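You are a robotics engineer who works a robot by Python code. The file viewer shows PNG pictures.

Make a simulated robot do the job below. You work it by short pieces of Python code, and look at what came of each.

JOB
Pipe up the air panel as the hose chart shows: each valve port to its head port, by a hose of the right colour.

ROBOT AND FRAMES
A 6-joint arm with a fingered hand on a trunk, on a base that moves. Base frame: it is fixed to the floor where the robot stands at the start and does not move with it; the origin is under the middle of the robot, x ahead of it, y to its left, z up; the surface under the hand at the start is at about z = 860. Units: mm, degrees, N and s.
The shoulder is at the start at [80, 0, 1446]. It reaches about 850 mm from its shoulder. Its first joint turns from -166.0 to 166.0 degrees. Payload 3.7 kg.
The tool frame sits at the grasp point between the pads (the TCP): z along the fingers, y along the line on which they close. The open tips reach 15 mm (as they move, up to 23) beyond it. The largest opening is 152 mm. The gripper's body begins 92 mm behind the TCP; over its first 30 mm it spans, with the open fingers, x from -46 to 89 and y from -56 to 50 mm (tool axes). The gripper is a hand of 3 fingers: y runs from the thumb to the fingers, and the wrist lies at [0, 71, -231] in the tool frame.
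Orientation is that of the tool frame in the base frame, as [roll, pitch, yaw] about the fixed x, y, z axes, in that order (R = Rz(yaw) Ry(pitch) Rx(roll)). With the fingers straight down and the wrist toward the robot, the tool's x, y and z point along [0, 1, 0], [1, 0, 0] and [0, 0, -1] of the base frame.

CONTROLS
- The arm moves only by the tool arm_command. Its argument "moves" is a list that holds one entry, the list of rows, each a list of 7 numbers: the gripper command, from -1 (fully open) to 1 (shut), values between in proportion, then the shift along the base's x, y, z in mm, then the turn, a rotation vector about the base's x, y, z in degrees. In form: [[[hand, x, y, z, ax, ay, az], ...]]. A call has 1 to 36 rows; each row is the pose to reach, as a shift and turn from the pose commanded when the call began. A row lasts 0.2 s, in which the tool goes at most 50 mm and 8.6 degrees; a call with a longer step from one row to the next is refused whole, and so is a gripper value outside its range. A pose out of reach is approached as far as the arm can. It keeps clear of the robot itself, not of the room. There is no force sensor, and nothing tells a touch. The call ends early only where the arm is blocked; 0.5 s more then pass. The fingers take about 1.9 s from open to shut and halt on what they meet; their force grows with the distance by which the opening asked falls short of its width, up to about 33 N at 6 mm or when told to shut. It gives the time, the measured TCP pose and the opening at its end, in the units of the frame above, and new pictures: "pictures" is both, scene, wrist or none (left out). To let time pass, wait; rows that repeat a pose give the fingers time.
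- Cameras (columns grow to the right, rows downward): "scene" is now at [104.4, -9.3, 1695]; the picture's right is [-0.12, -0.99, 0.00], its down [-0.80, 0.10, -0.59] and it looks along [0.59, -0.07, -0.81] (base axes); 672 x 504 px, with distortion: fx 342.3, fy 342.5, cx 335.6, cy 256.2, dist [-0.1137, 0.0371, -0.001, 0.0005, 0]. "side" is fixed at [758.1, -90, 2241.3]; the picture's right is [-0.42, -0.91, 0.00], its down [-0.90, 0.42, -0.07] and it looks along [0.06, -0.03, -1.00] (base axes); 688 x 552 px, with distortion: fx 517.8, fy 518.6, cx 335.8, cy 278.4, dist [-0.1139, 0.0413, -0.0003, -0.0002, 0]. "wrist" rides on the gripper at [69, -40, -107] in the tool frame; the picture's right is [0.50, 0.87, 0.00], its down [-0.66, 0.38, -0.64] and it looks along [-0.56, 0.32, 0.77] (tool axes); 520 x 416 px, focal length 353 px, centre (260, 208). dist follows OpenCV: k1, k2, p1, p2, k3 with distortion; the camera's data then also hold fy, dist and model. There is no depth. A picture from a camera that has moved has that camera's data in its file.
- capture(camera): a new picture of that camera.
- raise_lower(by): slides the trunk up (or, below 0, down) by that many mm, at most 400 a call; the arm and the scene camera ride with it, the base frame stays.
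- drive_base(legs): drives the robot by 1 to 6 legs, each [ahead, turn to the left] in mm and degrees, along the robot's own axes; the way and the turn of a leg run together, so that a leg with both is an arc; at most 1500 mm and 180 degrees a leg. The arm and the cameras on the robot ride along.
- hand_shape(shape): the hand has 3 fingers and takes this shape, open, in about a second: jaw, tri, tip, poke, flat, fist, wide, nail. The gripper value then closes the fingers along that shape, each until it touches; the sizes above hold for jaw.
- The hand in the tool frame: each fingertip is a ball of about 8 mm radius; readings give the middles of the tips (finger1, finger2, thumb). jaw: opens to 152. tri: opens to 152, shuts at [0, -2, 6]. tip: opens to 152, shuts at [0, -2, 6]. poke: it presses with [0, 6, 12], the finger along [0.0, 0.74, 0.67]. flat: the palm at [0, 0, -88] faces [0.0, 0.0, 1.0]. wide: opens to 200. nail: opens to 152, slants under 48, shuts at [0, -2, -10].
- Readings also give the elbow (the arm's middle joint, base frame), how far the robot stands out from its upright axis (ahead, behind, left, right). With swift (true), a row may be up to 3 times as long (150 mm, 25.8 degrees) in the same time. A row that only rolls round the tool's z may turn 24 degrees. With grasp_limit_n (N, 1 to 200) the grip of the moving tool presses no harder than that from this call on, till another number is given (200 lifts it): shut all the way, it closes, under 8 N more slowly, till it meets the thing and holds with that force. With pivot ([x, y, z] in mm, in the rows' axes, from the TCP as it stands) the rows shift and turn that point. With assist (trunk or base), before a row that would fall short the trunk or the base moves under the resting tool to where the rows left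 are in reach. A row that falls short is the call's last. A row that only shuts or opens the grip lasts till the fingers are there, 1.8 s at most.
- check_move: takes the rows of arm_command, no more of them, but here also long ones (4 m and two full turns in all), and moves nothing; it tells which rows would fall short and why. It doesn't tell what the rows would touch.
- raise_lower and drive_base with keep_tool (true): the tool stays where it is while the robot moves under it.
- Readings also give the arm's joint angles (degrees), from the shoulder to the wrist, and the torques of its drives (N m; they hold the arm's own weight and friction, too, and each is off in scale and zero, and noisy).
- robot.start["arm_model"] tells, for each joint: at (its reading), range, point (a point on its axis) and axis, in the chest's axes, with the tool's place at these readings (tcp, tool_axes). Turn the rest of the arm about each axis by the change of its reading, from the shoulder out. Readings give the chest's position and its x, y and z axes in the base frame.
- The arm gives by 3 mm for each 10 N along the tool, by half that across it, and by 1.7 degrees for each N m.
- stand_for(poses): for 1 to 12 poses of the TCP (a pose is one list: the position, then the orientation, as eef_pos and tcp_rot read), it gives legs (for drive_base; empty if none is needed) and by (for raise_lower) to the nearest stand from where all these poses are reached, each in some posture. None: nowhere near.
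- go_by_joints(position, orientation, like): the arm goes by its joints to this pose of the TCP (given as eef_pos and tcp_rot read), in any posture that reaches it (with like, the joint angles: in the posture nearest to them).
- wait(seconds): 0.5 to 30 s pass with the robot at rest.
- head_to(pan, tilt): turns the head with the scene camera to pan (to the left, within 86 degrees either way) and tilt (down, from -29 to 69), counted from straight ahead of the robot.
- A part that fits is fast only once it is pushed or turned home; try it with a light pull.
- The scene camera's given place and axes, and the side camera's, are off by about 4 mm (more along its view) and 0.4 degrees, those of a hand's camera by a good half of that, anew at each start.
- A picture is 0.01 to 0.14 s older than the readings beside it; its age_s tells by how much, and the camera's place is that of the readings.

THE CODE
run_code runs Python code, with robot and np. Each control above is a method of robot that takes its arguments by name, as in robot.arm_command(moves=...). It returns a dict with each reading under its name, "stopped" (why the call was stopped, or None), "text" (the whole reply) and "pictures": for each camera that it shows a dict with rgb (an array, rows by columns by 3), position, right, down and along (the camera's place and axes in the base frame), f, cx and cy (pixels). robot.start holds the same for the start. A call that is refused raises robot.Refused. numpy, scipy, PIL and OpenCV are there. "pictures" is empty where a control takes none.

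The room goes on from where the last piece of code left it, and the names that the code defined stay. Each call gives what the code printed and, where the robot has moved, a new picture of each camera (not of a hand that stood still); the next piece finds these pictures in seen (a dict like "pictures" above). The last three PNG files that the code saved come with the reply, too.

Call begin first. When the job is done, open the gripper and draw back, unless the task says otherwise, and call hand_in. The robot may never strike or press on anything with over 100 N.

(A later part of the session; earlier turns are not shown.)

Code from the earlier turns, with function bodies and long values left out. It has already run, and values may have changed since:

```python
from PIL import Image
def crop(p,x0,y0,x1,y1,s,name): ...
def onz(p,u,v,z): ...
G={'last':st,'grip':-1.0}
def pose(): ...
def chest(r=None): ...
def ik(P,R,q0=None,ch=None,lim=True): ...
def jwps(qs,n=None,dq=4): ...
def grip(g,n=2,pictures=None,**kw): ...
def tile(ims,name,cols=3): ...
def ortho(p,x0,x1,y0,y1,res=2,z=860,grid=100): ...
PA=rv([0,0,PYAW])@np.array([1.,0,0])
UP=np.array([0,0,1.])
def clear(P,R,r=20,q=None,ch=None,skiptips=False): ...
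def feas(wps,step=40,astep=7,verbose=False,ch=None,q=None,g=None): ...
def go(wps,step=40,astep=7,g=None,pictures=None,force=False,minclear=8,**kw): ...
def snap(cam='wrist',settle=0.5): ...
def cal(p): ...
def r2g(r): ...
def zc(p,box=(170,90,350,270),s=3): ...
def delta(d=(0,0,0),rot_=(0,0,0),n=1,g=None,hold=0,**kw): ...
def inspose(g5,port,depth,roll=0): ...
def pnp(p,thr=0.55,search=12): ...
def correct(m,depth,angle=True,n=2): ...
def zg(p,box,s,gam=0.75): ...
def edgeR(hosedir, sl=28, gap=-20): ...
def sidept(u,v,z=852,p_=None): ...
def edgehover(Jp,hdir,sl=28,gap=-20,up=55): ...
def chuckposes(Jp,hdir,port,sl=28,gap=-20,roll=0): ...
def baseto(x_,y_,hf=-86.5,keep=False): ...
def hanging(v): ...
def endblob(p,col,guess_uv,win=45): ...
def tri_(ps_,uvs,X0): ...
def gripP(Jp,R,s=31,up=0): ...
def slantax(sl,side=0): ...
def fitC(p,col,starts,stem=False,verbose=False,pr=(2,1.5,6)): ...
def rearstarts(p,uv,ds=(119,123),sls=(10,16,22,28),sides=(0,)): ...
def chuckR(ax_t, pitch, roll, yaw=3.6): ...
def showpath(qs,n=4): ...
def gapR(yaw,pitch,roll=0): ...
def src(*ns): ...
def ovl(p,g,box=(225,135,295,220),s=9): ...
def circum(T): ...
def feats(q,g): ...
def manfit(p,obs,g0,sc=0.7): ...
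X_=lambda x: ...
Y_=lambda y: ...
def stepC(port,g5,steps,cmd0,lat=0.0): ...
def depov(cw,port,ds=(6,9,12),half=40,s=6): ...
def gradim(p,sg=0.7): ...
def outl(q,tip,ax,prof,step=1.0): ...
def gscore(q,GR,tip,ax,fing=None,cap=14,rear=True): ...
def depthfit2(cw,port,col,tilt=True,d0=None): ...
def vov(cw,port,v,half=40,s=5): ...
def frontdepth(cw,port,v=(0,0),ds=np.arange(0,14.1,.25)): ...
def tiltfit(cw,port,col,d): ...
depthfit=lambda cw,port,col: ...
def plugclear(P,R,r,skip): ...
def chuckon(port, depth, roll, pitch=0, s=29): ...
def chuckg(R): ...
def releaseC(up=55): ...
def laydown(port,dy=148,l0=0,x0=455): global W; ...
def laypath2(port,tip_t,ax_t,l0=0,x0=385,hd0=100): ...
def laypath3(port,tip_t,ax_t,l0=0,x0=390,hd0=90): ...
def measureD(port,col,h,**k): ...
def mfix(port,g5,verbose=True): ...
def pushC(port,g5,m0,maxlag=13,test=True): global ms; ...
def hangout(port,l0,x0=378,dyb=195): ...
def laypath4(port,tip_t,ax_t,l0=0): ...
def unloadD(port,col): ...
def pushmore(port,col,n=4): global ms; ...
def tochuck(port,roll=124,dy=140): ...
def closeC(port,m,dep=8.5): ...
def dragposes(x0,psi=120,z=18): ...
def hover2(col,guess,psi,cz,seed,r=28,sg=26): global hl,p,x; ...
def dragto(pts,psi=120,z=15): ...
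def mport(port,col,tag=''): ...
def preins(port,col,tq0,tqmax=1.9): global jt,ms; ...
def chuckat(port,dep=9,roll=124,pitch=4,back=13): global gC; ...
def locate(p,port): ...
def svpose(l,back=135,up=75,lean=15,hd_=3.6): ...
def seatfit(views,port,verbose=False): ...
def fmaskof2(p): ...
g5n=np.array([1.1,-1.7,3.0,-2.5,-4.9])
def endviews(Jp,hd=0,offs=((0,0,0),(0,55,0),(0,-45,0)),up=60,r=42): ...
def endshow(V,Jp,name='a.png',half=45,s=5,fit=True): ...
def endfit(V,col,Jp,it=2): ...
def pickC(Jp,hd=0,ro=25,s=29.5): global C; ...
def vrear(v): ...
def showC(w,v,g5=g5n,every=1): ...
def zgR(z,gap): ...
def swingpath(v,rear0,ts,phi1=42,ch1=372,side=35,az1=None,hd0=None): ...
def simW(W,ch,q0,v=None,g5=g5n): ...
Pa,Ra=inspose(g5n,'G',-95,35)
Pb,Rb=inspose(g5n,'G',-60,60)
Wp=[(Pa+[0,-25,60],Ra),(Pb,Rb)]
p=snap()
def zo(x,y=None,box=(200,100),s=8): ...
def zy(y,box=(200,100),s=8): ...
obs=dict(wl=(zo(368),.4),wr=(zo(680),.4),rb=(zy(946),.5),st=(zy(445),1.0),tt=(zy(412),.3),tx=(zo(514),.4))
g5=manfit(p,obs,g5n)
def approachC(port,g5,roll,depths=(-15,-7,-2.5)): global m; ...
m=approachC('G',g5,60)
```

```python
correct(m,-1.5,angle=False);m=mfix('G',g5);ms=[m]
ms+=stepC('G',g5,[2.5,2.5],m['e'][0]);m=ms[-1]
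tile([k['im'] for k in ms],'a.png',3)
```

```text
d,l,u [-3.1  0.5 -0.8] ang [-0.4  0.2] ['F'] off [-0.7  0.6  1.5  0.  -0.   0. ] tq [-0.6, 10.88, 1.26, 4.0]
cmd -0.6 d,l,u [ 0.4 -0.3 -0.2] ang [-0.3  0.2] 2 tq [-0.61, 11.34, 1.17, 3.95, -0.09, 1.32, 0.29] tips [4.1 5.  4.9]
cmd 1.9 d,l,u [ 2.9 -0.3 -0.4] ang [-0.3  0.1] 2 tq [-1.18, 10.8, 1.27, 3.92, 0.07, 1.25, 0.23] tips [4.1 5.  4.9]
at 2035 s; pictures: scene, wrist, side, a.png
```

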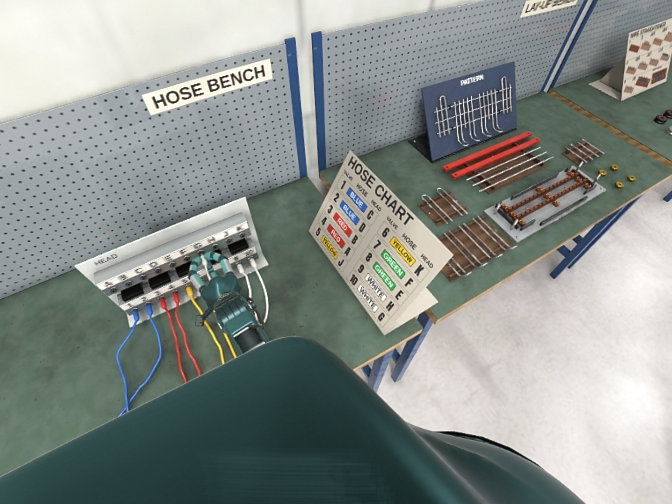

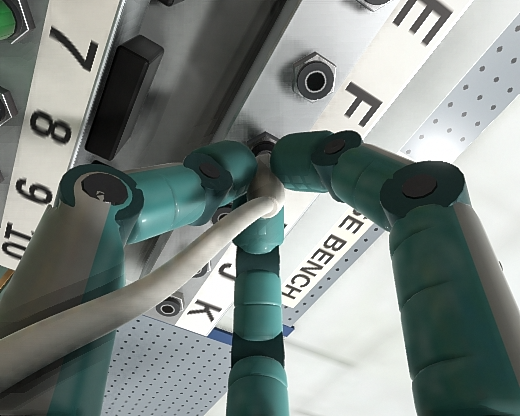

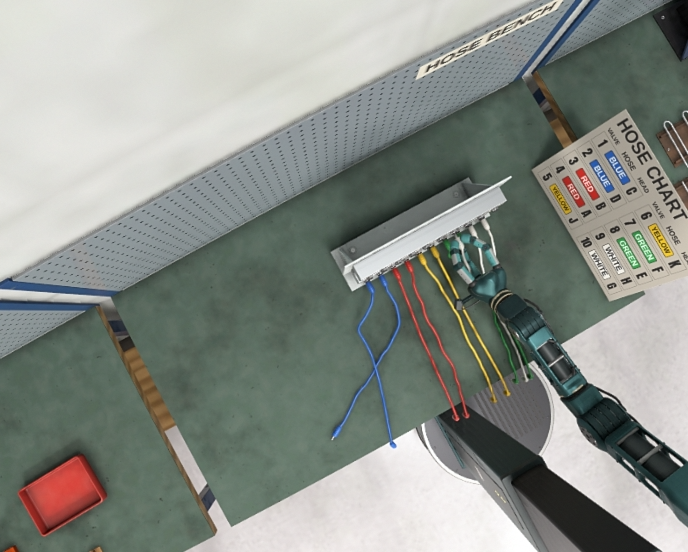

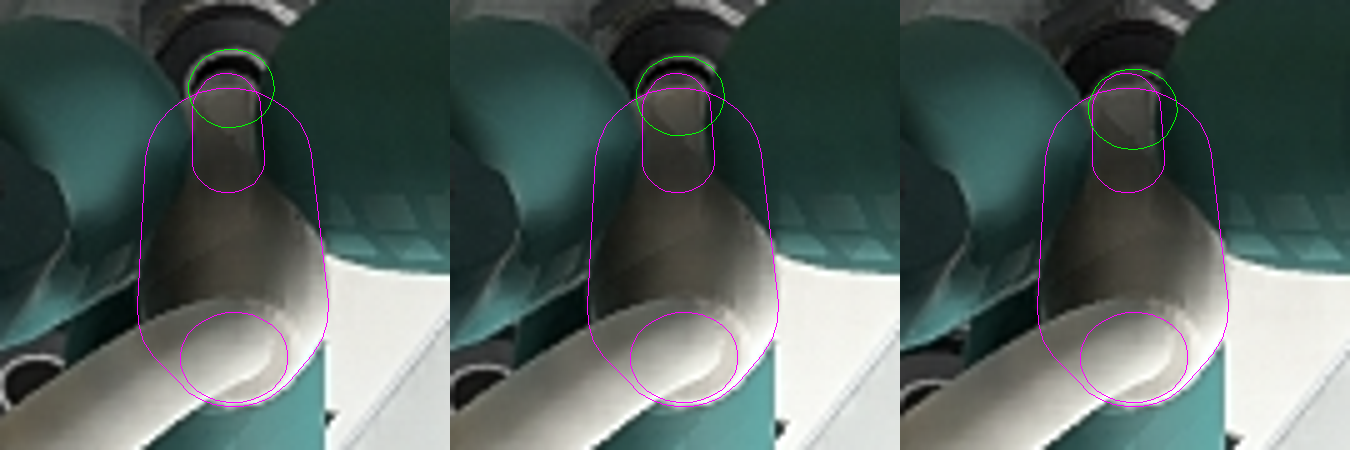

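```python
ok=pushC('G',g5,m);print(ok)
```

```text
cmd 5.4 d,l,u [ 4.3 -0.  -0.6] ang [-0.2  0.3] 2 tq [-0.75, 12.0, 1.08, 3.71, 0.15, 1.23, 0.22] tips [4.1 5.  4.9]
cmd 7.9 d,l,u [ 5.7 -0.  -0.6] ang [-0.2  0.2] 2 tq [-1.27, 12.8, 1.37, 3.74, 0.13, 1.32, 0.12] tips [4.1 5.  4.9]
cmd 10.4 d,l,u [ 8.  -0.2 -0.6] ang [-0.3  0.2] 2 tq [-0.91, 13.08, 0.84, 4.47, 0.06, 1.47, 0.21] tips [4.1 5.  4.9]
cmd 12.9 d,l,u [ 8.6 -0.1 -0.6] ang [-0.3  0.2] 2 tq [-1.08, 14.54, 0.67, 4.08, 0.17, 1.61, 0.18] tips [4.1 5.  4.9]
cmd 15.4 d,l,u [ 9.3 -0.2 -0.7] ang [-0.3  0.2] 2 tq [-0.52, 15.45, 1.21, 4.36, 0.17, 1.83, 0.16] tips [4.1 5.  4.9]
cmd 17.9 d,l,u [10.1 -0.3 -0.8] ang [-0.3  0.2] 2 tq [-1.38, 16.02, 1.3, 4.25, 0.1, 1.79, 0.13] tips [4.1 5.  4.9]
cmd 20.4 d,l,u [10.9 -0.6 -1. ] ang [-0.1  0.2] 2 tq [-0.84, 16.64, 1.17, 4.1, 0.11, 1.88, 0.27] tips [4.1 5.  4.9]
cmd 22.9 d,l,u [15.3 -0.7 -0.6] ang [-0.3  0.2] 3 tq [-1.75, 16.44, 0.87, 4.24, 0.11, 1.9, 0.12] tips [4.1 5.  4.9]
cmd 24.4 d,l,u [15.4 -0.7 -0.7] ang [-0.3  0.2] 3 tq [-1.26, 16.87, 1.17, 4.42, 0.1, 1.96, 0.07] tips [4.1 5.  4.9]
cmd 15.3 d,l,u [14.6 -0.7 -0.4] ang [-0.3  0.2] 3 tq [-1.73, 11.52, 1.53, 4.1, 0.12, 1.2, -0.01] tips [4.1 5.  4.9]
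cmd 9.8 d,l,u [13.8 -0.6  0. ] ang [-0.4  0.1] 3 tq [-2.89, 10.17, 1.24, 4.09, 0.19, 1.16, 0.02] tips [4.1 5.  4.9]
cmd 14.3 d,l,u [14.1 -0.5 -0.2] ang [-0.4  0.2] 3 tq [-2.2, 11.13, 1.64, 3.31, 0.23, 1.1, -0.03] tips [4.1 5.  4.9]
front [7.0, 5.0, 7.0, 8.25, 8.75, 9.0, 9.5, 10.0, 13.75, 13.5, 13.5, 13.25, 13.25]
True
at 2047 s; pictures: scene, wrist, side, a.png
```

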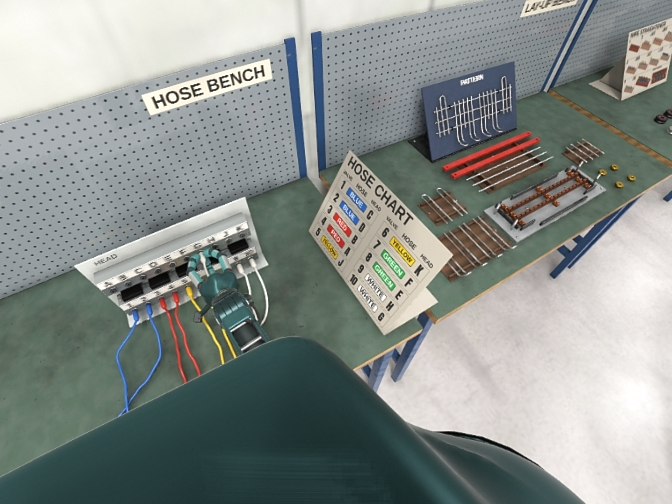

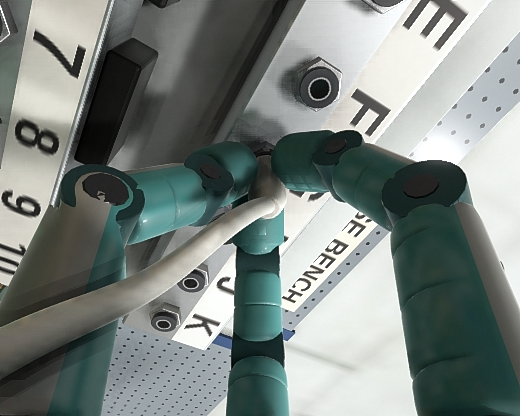

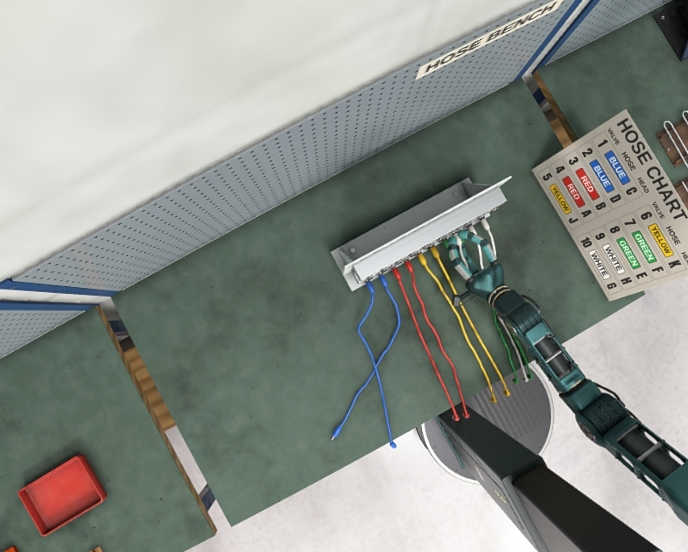

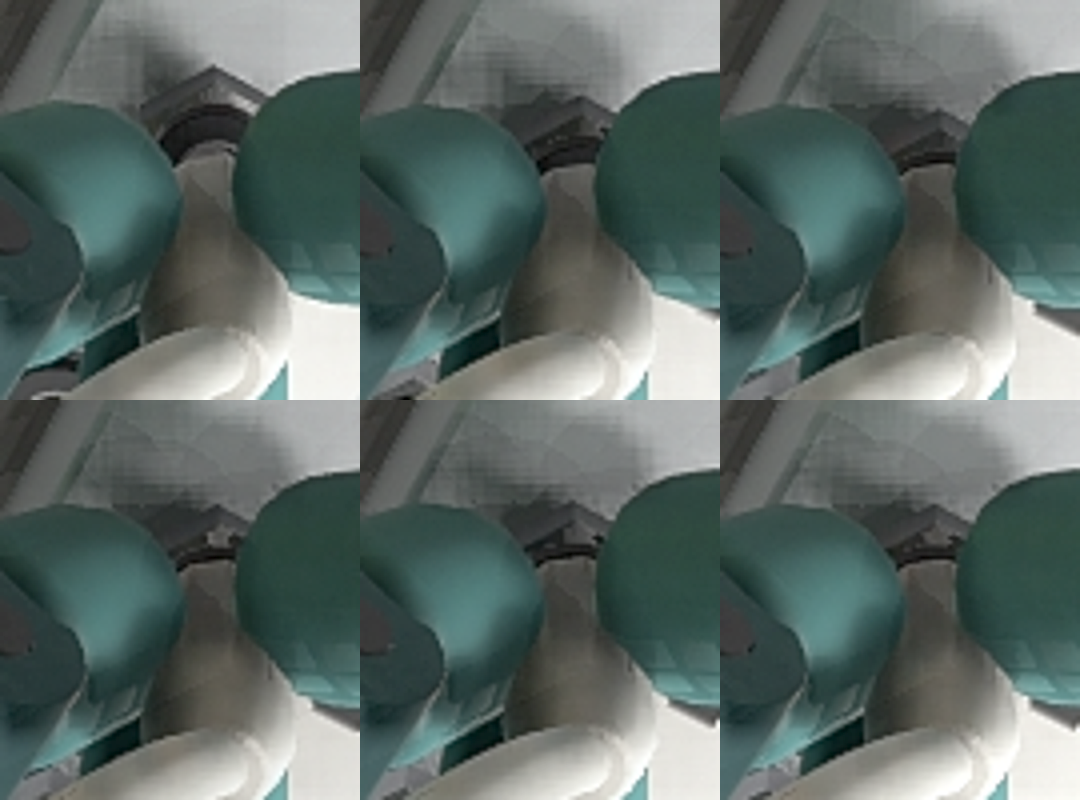

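```python
DONE=['G']
def releaseH():
    grip(r2g(20),3,grasp_limit_n=200);delta(-PA*25,n=4);a1=snap(settle=0);delta(-PA*35+UP*20,n=4);a2=snap(settle=0);delta(-PA*50+UP*60,n=5);a3=snap(settle=0)
    tile([a1['rgb'],a2['rgb'],a3['rgb']],'a.png',3)
releaseH()
```

```text
at 2052 s; pictures: scene, wrist, side, a.png
```

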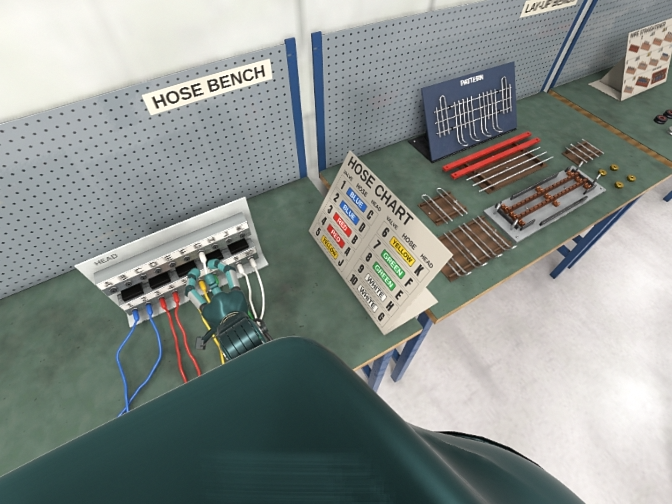

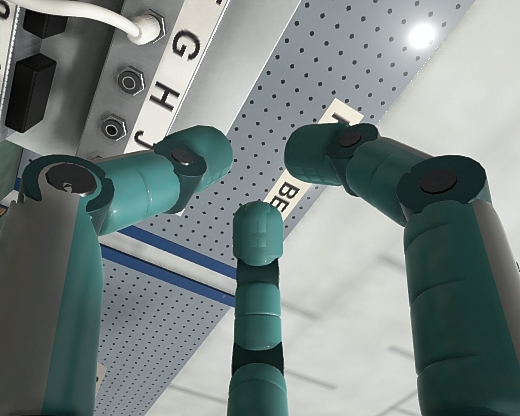

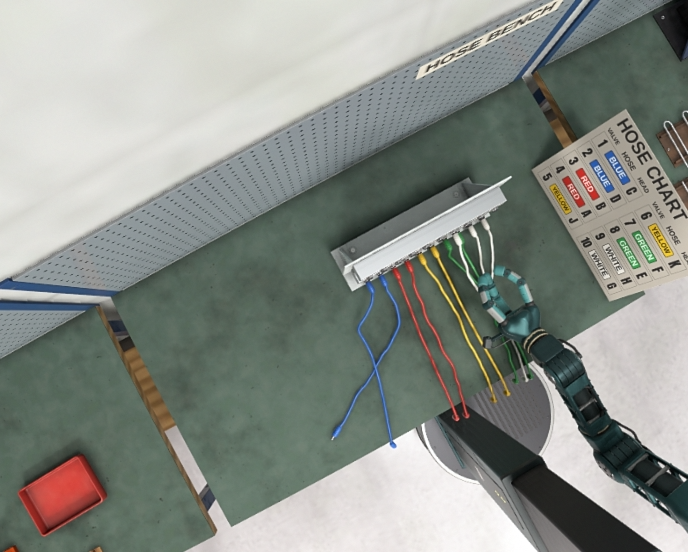

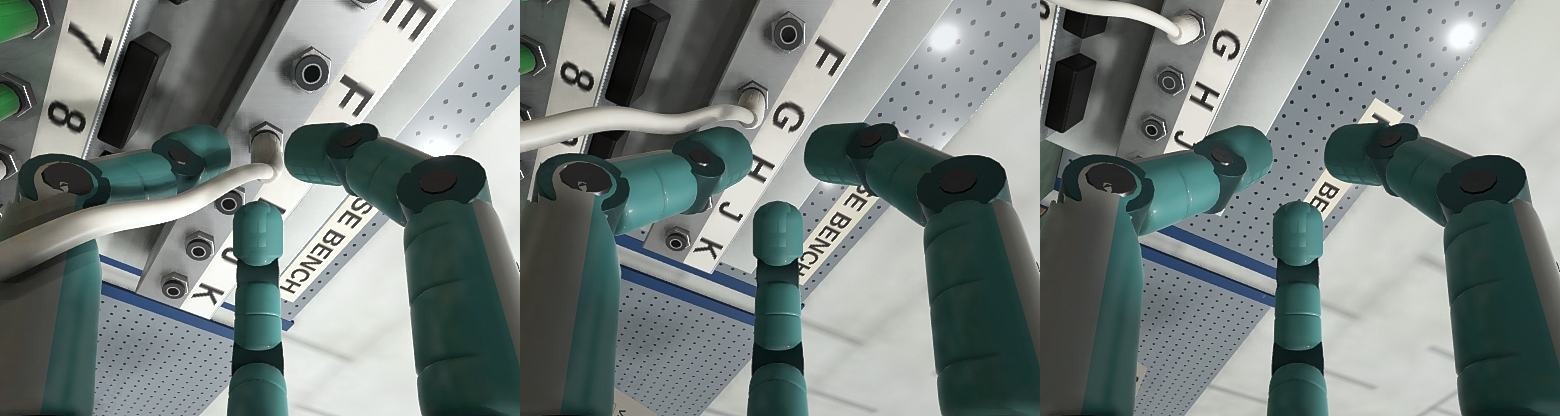

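```python
def toedge(Jp,hd=0,up=90,r=42):
    P,R,q=edgehover(np.array(Jp,float),hd,28,-25,up=up);q0=np.array(G['last']['joint angles'],float)
    qm=np.array([(q0[0]+q[0])/2,-14,0,122,(q0[4]+q[4])/2,-62,(q0[6]+q[6])/2])
    w=jwps([qm,q],dq=5);w[-1]=(P,R);f=feas(w,45,8,g=r2g(r));print(q.round(),f)
    go(w,step=45,astep=8,g=r2g(r),minclear=20)
toedge([380,-490,860])
crop(snap('side',0),400,170,620,420,4,'a.png')
```

```text
[-70. -33.   0. 123.  55. -66.  77.] {'margin': 24.3, 'err': 0.0, 'maxjump': 4.5, 'q': array([-70.43, -33.28,   0.  , 122.68,  55.1 , -65.71,  76.88]), 'clear': (65.8, 'table', 'f2tip')}
at 2058 s; pictures: scene, wrist, side, a.png
```

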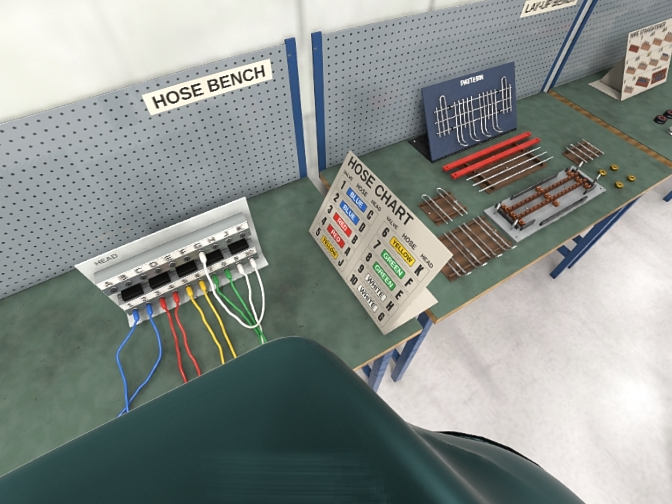

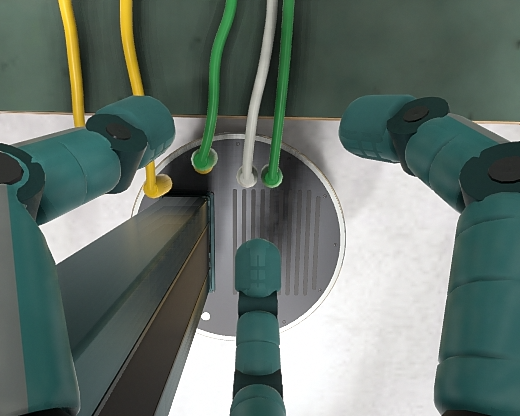

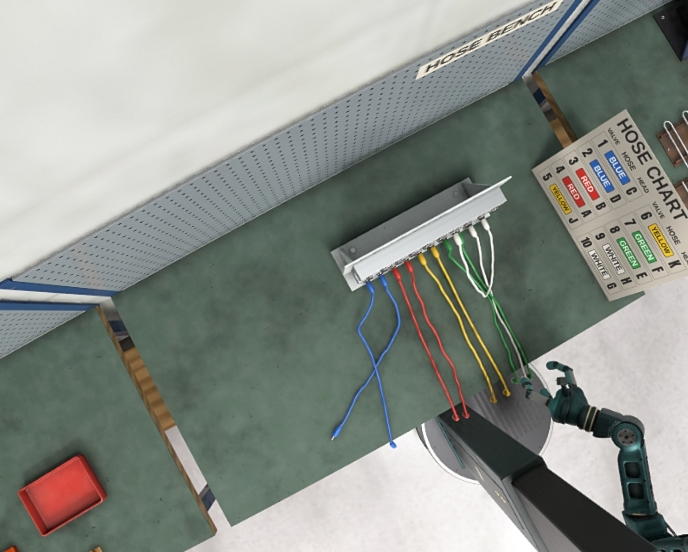

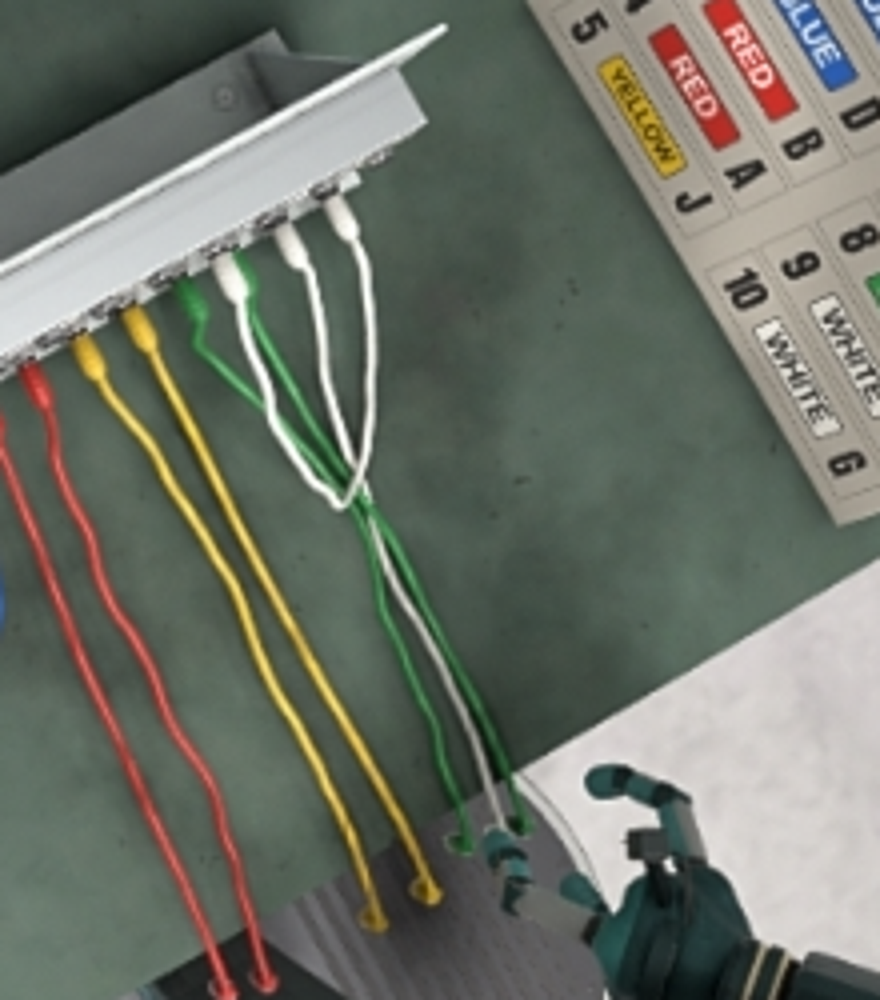

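```python
P,R=pose();go([(np.array([540,-490,1000.]),R)],step=40,minclear=20);pa=snap()
go([(np.array([585,-500,1010.]),R)],step=40,minclear=20);pb=snap()
go([(P,R)],step=40,minclear=20)
tile([zc(pa,(160,0,360,240),4),zc(pb,(160,0,360,240),4)],'a.png',2)
```

```text
at 2063 s; pictures: scene, wrist, side, a.png
```

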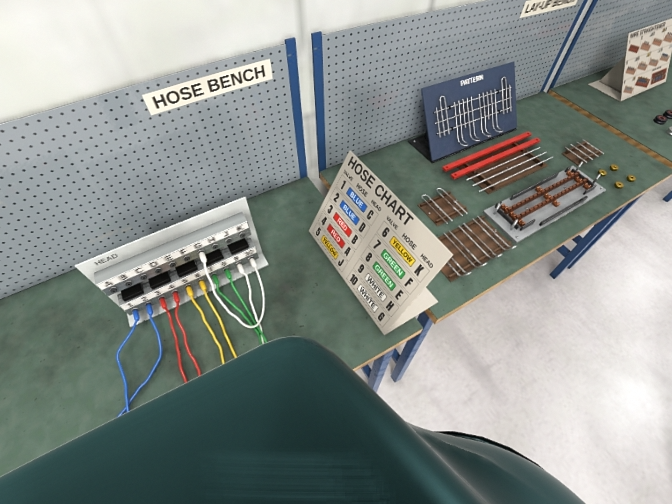

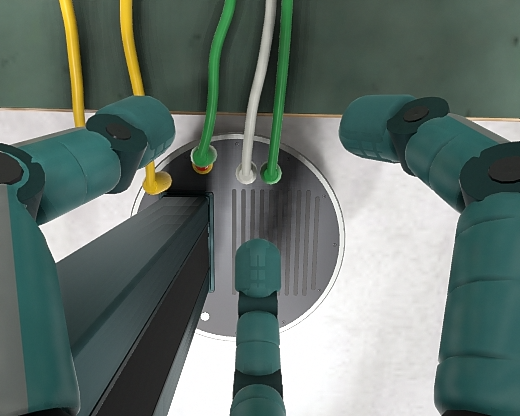

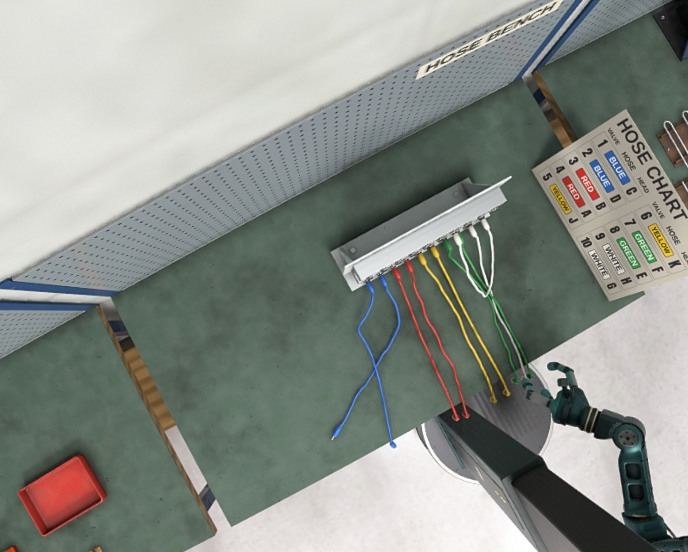

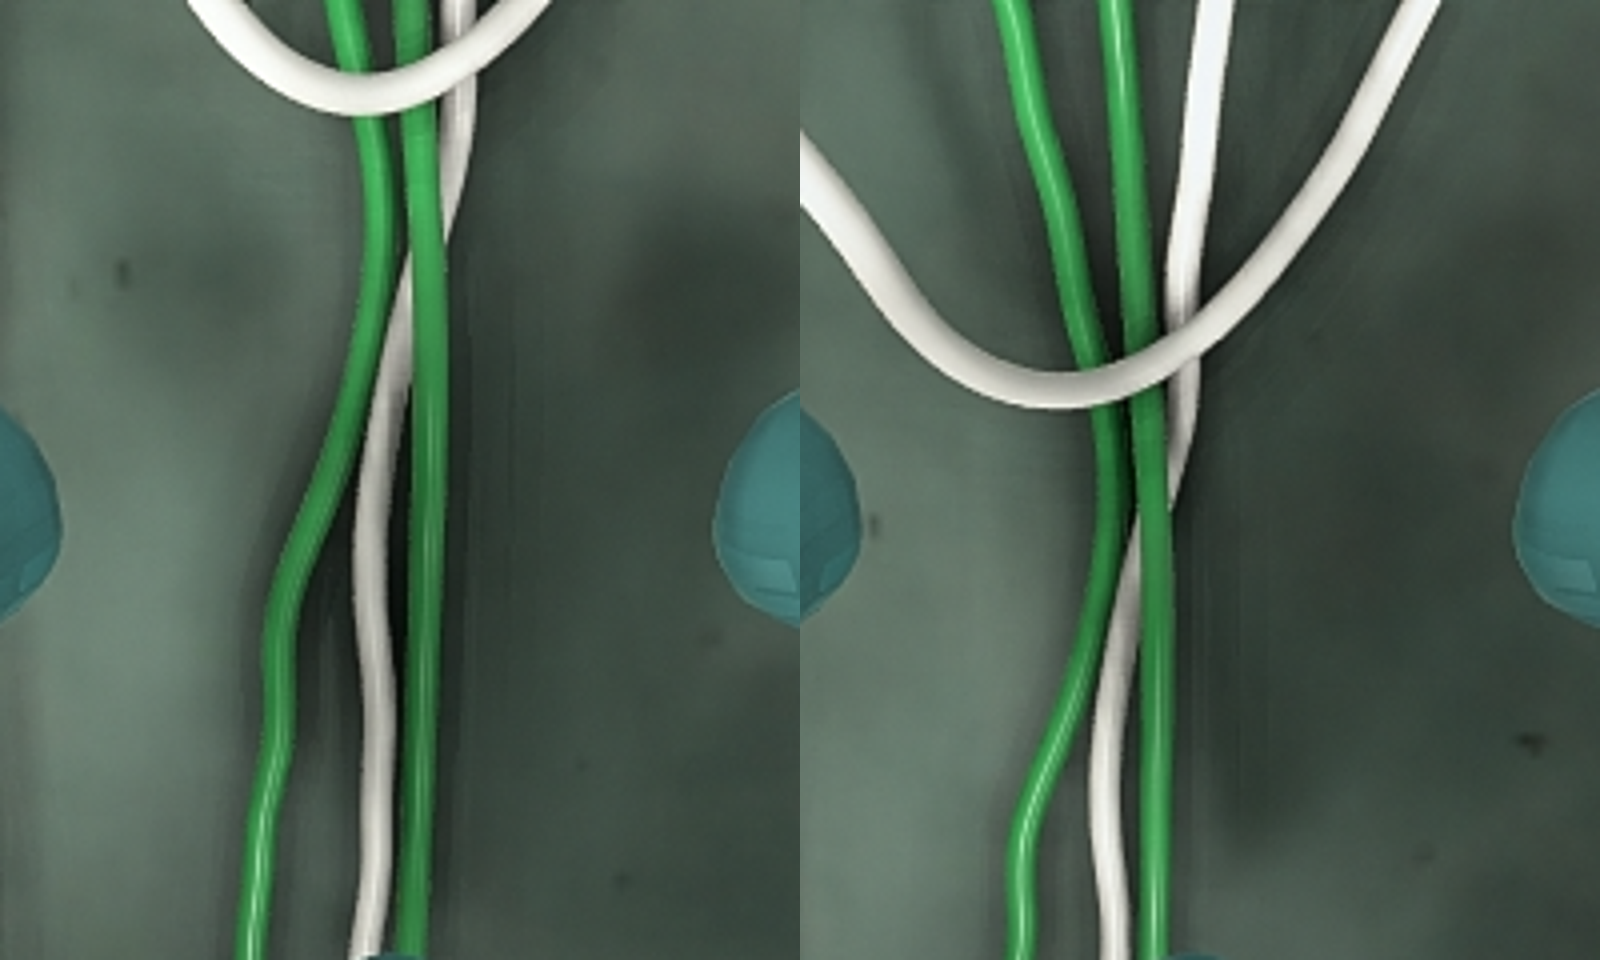

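```python
grip(r2g(50),3);T=np.array(G['last']['fingertips']);print(T)
Rk=edgeR(0,28,-30);print((T@Rk.T).round(1))
def f2pose(pt,R=None):
    R=Rk if R is None else R
    return np.array(pt,float)-R@np.array(G['last']['fingertips'][1]),R
go([f2pose([420,-494,900])],step=30,minclear=5);p=cal(snap())
Image.fromarray(ortho(p,350,480,-560,-420,res=0.15,z=863.3,grid=10)).save('a.png')
```

```text
[[ 44.   24.3   5.9]
 [-43.1  24.7   6.4]
 [  0.2 -50.3   6.1]]
[[ 25.7 -43.    7. ]
 [-40.9   0.2 -29. ]
 [ 25.2  43.5   6.5]]
at 2066 s; pictures: scene, wrist, side, a.png
```

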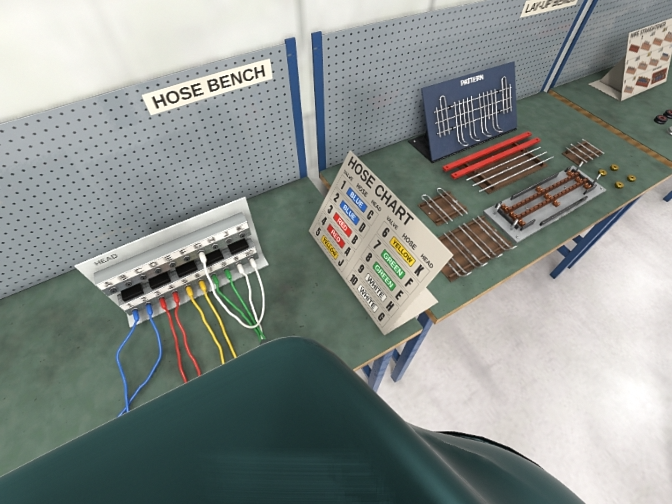

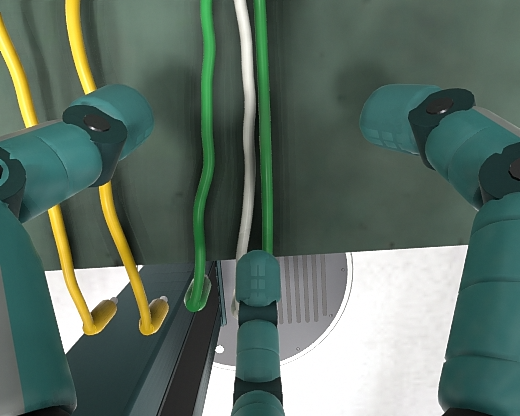

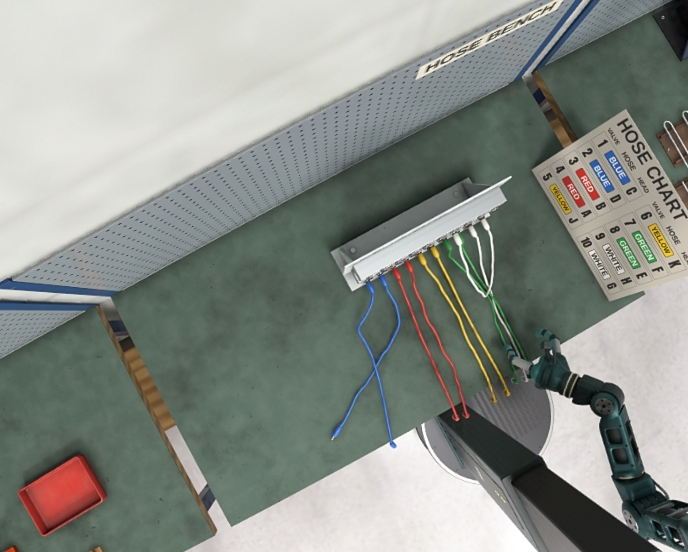

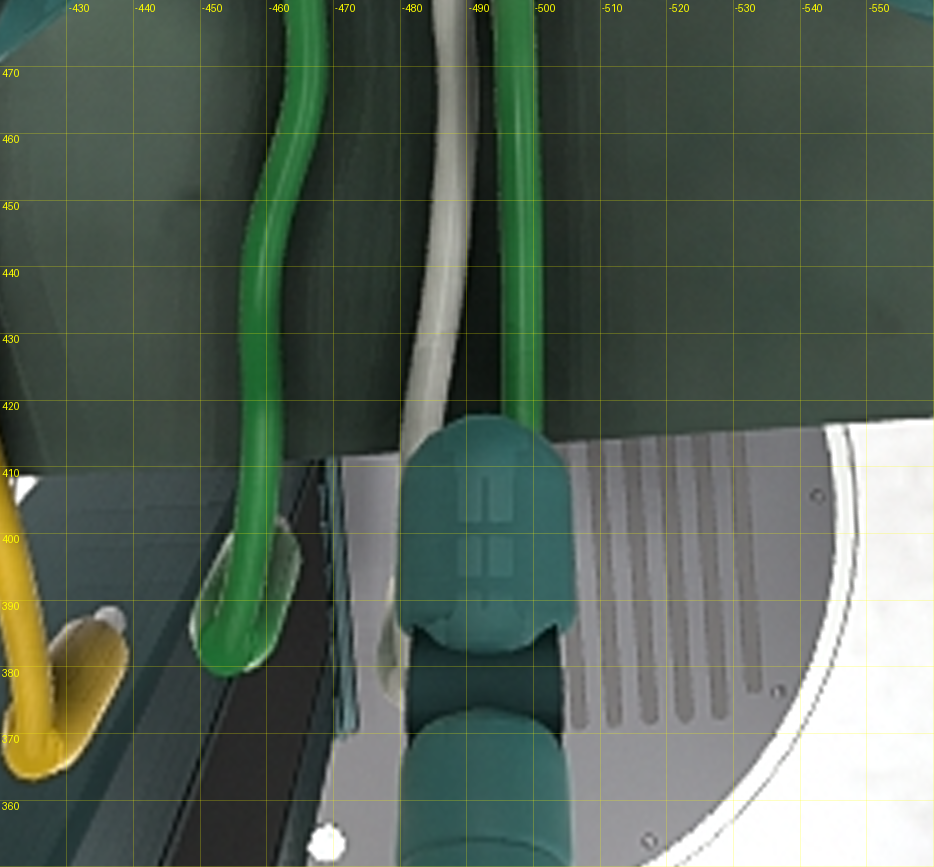

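```python
go([f2pose([420,-492,880])],step=10,minclear=0)
go([f2pose([420,-492,872]),f2pose([420,-495,869.5]),f2pose([420,-503,869.5])],step=2.5,minclear=-3);a1=snap()
print(pose()[0]+pose()[1]@np.array(G['last']['fingertips'][1]))
go([f2pose([421,-525,869.5])],step=6,minclear=-3);a2=snap();tile([a1['rgb'],a2['rgb']],'a.png',2)
```

```text
[ 420.08 -501.48  871.48]
at 2071 s; pictures: scene, wrist, side, a.png
```

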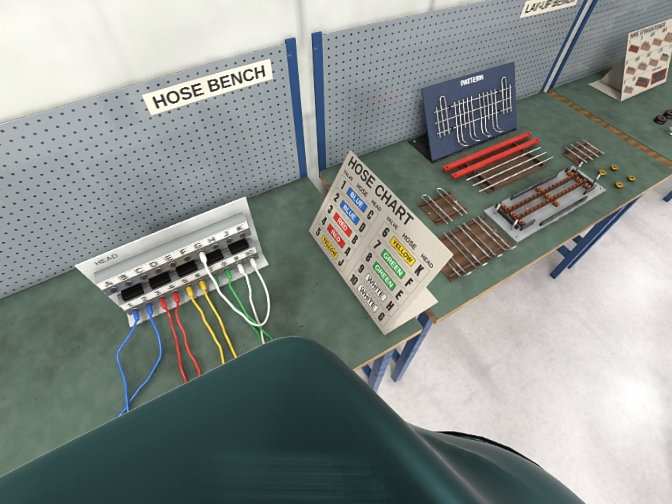

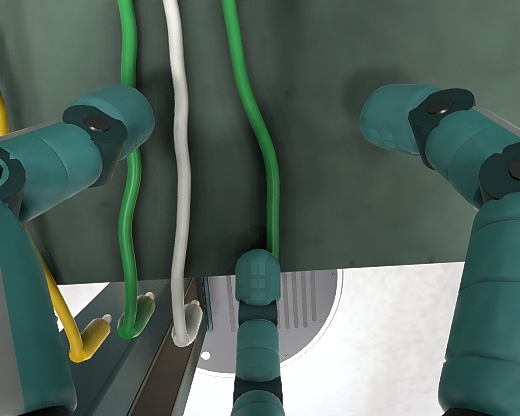

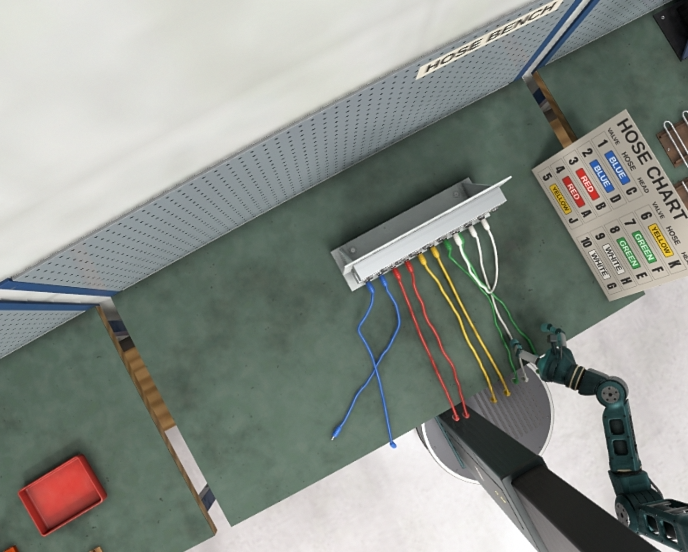

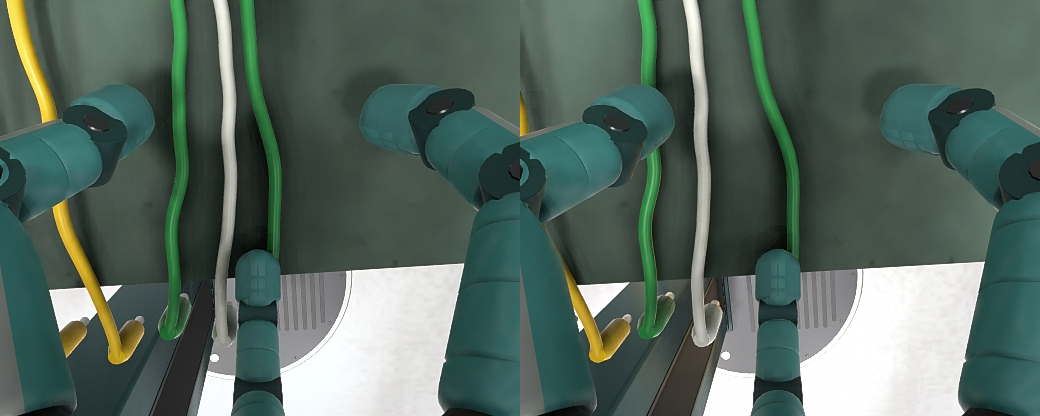

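```python
go([f2pose([423,-552,870])],step=8,minclear=-3);go([f2pose([423,-550,895])],step=10,minclear=-3);a1=snap()
go([f2pose([417,-470,895]),f2pose([417,-470,869.5])],step=15,minclear=-3);a2=snap()
go([f2pose([419,-498,869.5])],step=6,minclear=-3);go([f2pose([419,-495,900])],step=10,minclear=-3)
go([(gripP(np.array([378,-490,852.]),Rk,29.5,85),Rk)],step=25);p=cal(snap())
tile([a1['rgb'],a2['rgb']],'a.png',2)
```

```text
at 2081 s; pictures: scene, wrist, side, a.png
```

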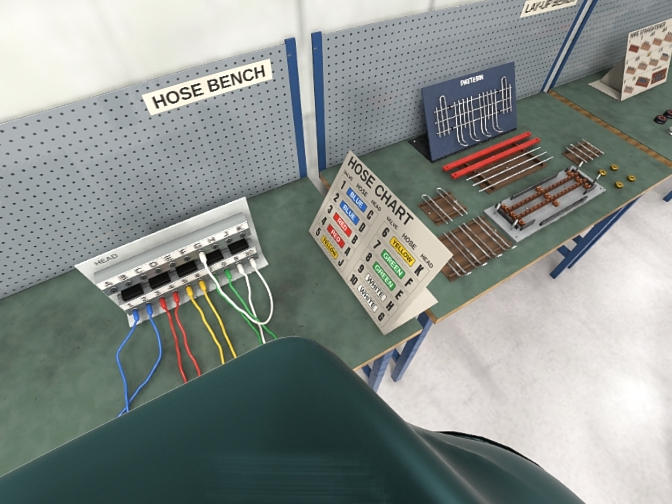

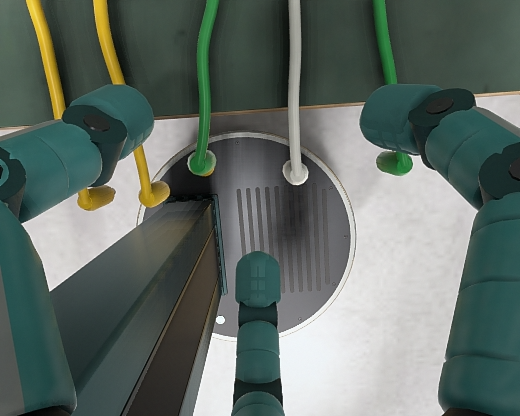

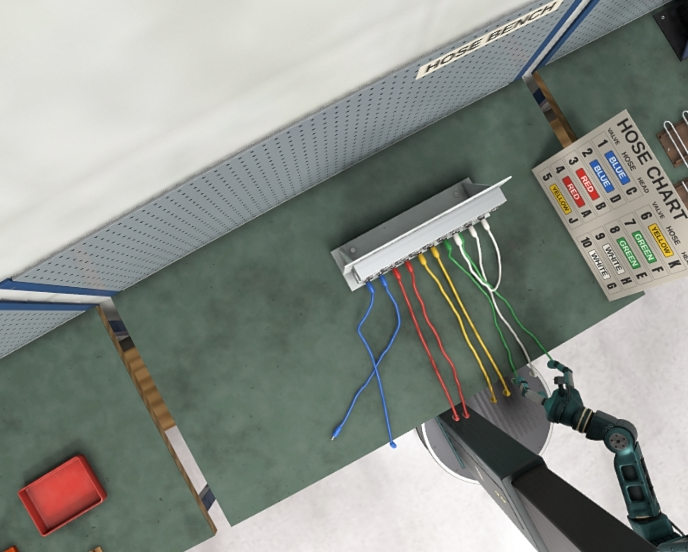

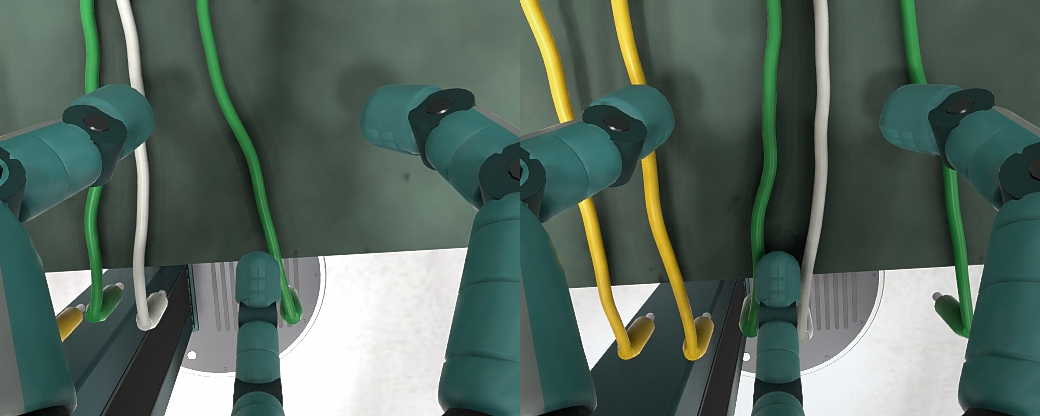

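```python
Jp=onz(p,200,164,852);print(Jp)
V=endviews(Jp,offs=((0,-45,0),(0,40,0),(0,0,0)));Jp=endfit(V,'green',Jp)
R=edgeR(0,28,-25);q,e=ik(gripP(Jp,R,29.5),R);print(q,clear(gripP(Jp,R,29.5),R,23,q))
for sd,az in ((-28,-8),(22,4)):
    print(sd,az);simW(swingpath('7',Jp+[3,0,35],np.linspace(0,1,8),side=sd,az1=az,phi1=40,ch1=365),chest(),q,'7')
```

```text
[ 380.68 -454.39  852.  ]
[ 385.2 -463.1  898.3] 93 158 0.65 | [ 380.  -455.2  852.2] 119 156 0.39 | [ 380.7 -453.   851.9] 110 148 0.25 | -> [ 380.8 -454.   855.5] [-0.9  0.1 -0.9 -0.8  1.7  0.7]
[ 380.5 -451.7  855.5] 102 156 0.62 | [ 380.2 -454.7  854.7] 117 156 0.38 | [ 380.7 -453.   852.2] 111 148 0.29 | -> [ 381.3 -453.1  862.1] [-0.1 -0.3 -0.1 -0.5  0.1  0.8]
[-91.77 -29.39   0.   101.26  61.55 -38.6   72.27] (9.8, 'table', 'f1tip')
-28 -8
[ 387. -452.  898.] z [ 0.47  0.03 -0.88] gap [0.88 0.06 0.47] d 390 [-93. -30.   0. 110.  53. -41.  84.] 0.0 (21.7, 'table', 'f1tip')
[ 396. -440.  941.] z [ 0.51  0.09 -0.86] gap [ 0.86 -0.03  0.51] d 380 [-94. -32.   0. 117.  54. -40.  90.] 0.0 (55.1, 'table', 'f2tip')
[ 409. -430.  981.] z [ 0.62  0.3  -0.72] gap [ 0.76 -0.47  0.46] d 371 [-90. -35.   0. 115.  94. -29.  74.] 0.0 (94.8, 'table', 'f2tip')
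[ 425. -421. 1017.] z [ 0.7   0.43 -0.57] gap [ 0.47 -0.88 -0.09] d 363 [-106.  -36.    0.  118.   54.   13. -172.] 125.3 (130.5, 'table', 'f1')
[ 437. -411. 1053.] z [ 0.78  0.46 -0.43] gap [ 0.21 -0.83 -0.52] d 363 [-119.  -36.    0.  123.   93.   37. -172.] 166.5 (157.6, 'table', 'f1')
[ 453. -402. 1089.] z [ 0.87  0.4  -0.3 ] gap [ 0.01 -0.62 -0.79] d 364 [-128.  -31.    0.  127.  106.   55. -172.] 145.6 (178.1, 'table', 'cam')
[ 474. -394. 1122.] z [ 0.95  0.25 -0.16] gap [-0.07 -0.34 -0.94] d 363 [-128.  -24.    0.  130.  109.   55. -172.] 142.6 (182.2, 'table', 'cam')
[ 499. -388. 1153.] z [1.   0.06 0.  ] gap [ 0.01 -0.12 -0.99] d 363 [-128.  -15.    0.  124.  102.   55. -172.] 135.9 (187.6, 'table', 'cam')
22 4
[ 387. -452.  898.] z [ 0.47  0.03 -0.88] gap [0.88 0.06 0.47] d 390 [-93. -30.   0. 110.  53. -41.  84.] 0.0 (21.7, 'table', 'f1tip')
[ 396. -451.  941.] z [ 0.52 -0.02 -0.86] gap [0.85 0.11 0.51] d 380 [-98. -31.   0. 119.  40. -41.  96.] 0.0 (55.1, 'table', 'f2tip')
[ 410. -449.  980.] z [ 0.65 -0.19 -0.74] gap [0.72 0.45 0.53] d 371 [-114.  -30.    0.  126.   12.  -46.  105.] 0.0 (93.8, 'table', 'f2tip')
[ 425. -447. 1016.] z [ 0.75 -0.29 -0.6 ] gap [0.38 0.92 0.03] d 364 [-124.  -21.    0.  131.   -4.  -84.   81.] 0.0 (131.6, 'table', 'thtip')
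[ 436. -447. 1052.] z [ 0.83 -0.32 -0.46] gap [ 0.03  0.85 -0.53] d 364 [-128.  -13.    0.  130.  -25. -111.   55.] 38.1 (159.7, 'table', 'th')
[ 452. -447. 1088.] z [ 0.91 -0.26 -0.32] gap [-0.15  0.51 -0.84] d 364 [-128.  -11.    0.  128.  -47. -115.   28.] 72.4 (178.5, 'table', 'cam')
[ 472. -447. 1122.] z [ 0.98 -0.12 -0.17] gap [-0.14  0.19 -0.97] d 364 [-128.  -14.    0.  128.  -62. -109.   10.] 92.1 (182.0, 'table', 'cam')
[ 497. -446. 1153.] z [1.   0.06 0.  ] gap [-0.    0.01 -1.  ] d 363 [-128.  -18.    0.  128.  -69.  -88.    2.] 43.8 (187.4, 'table', 'cam')
at 2086 s; pictures: scene, wrist, side, a.png
```

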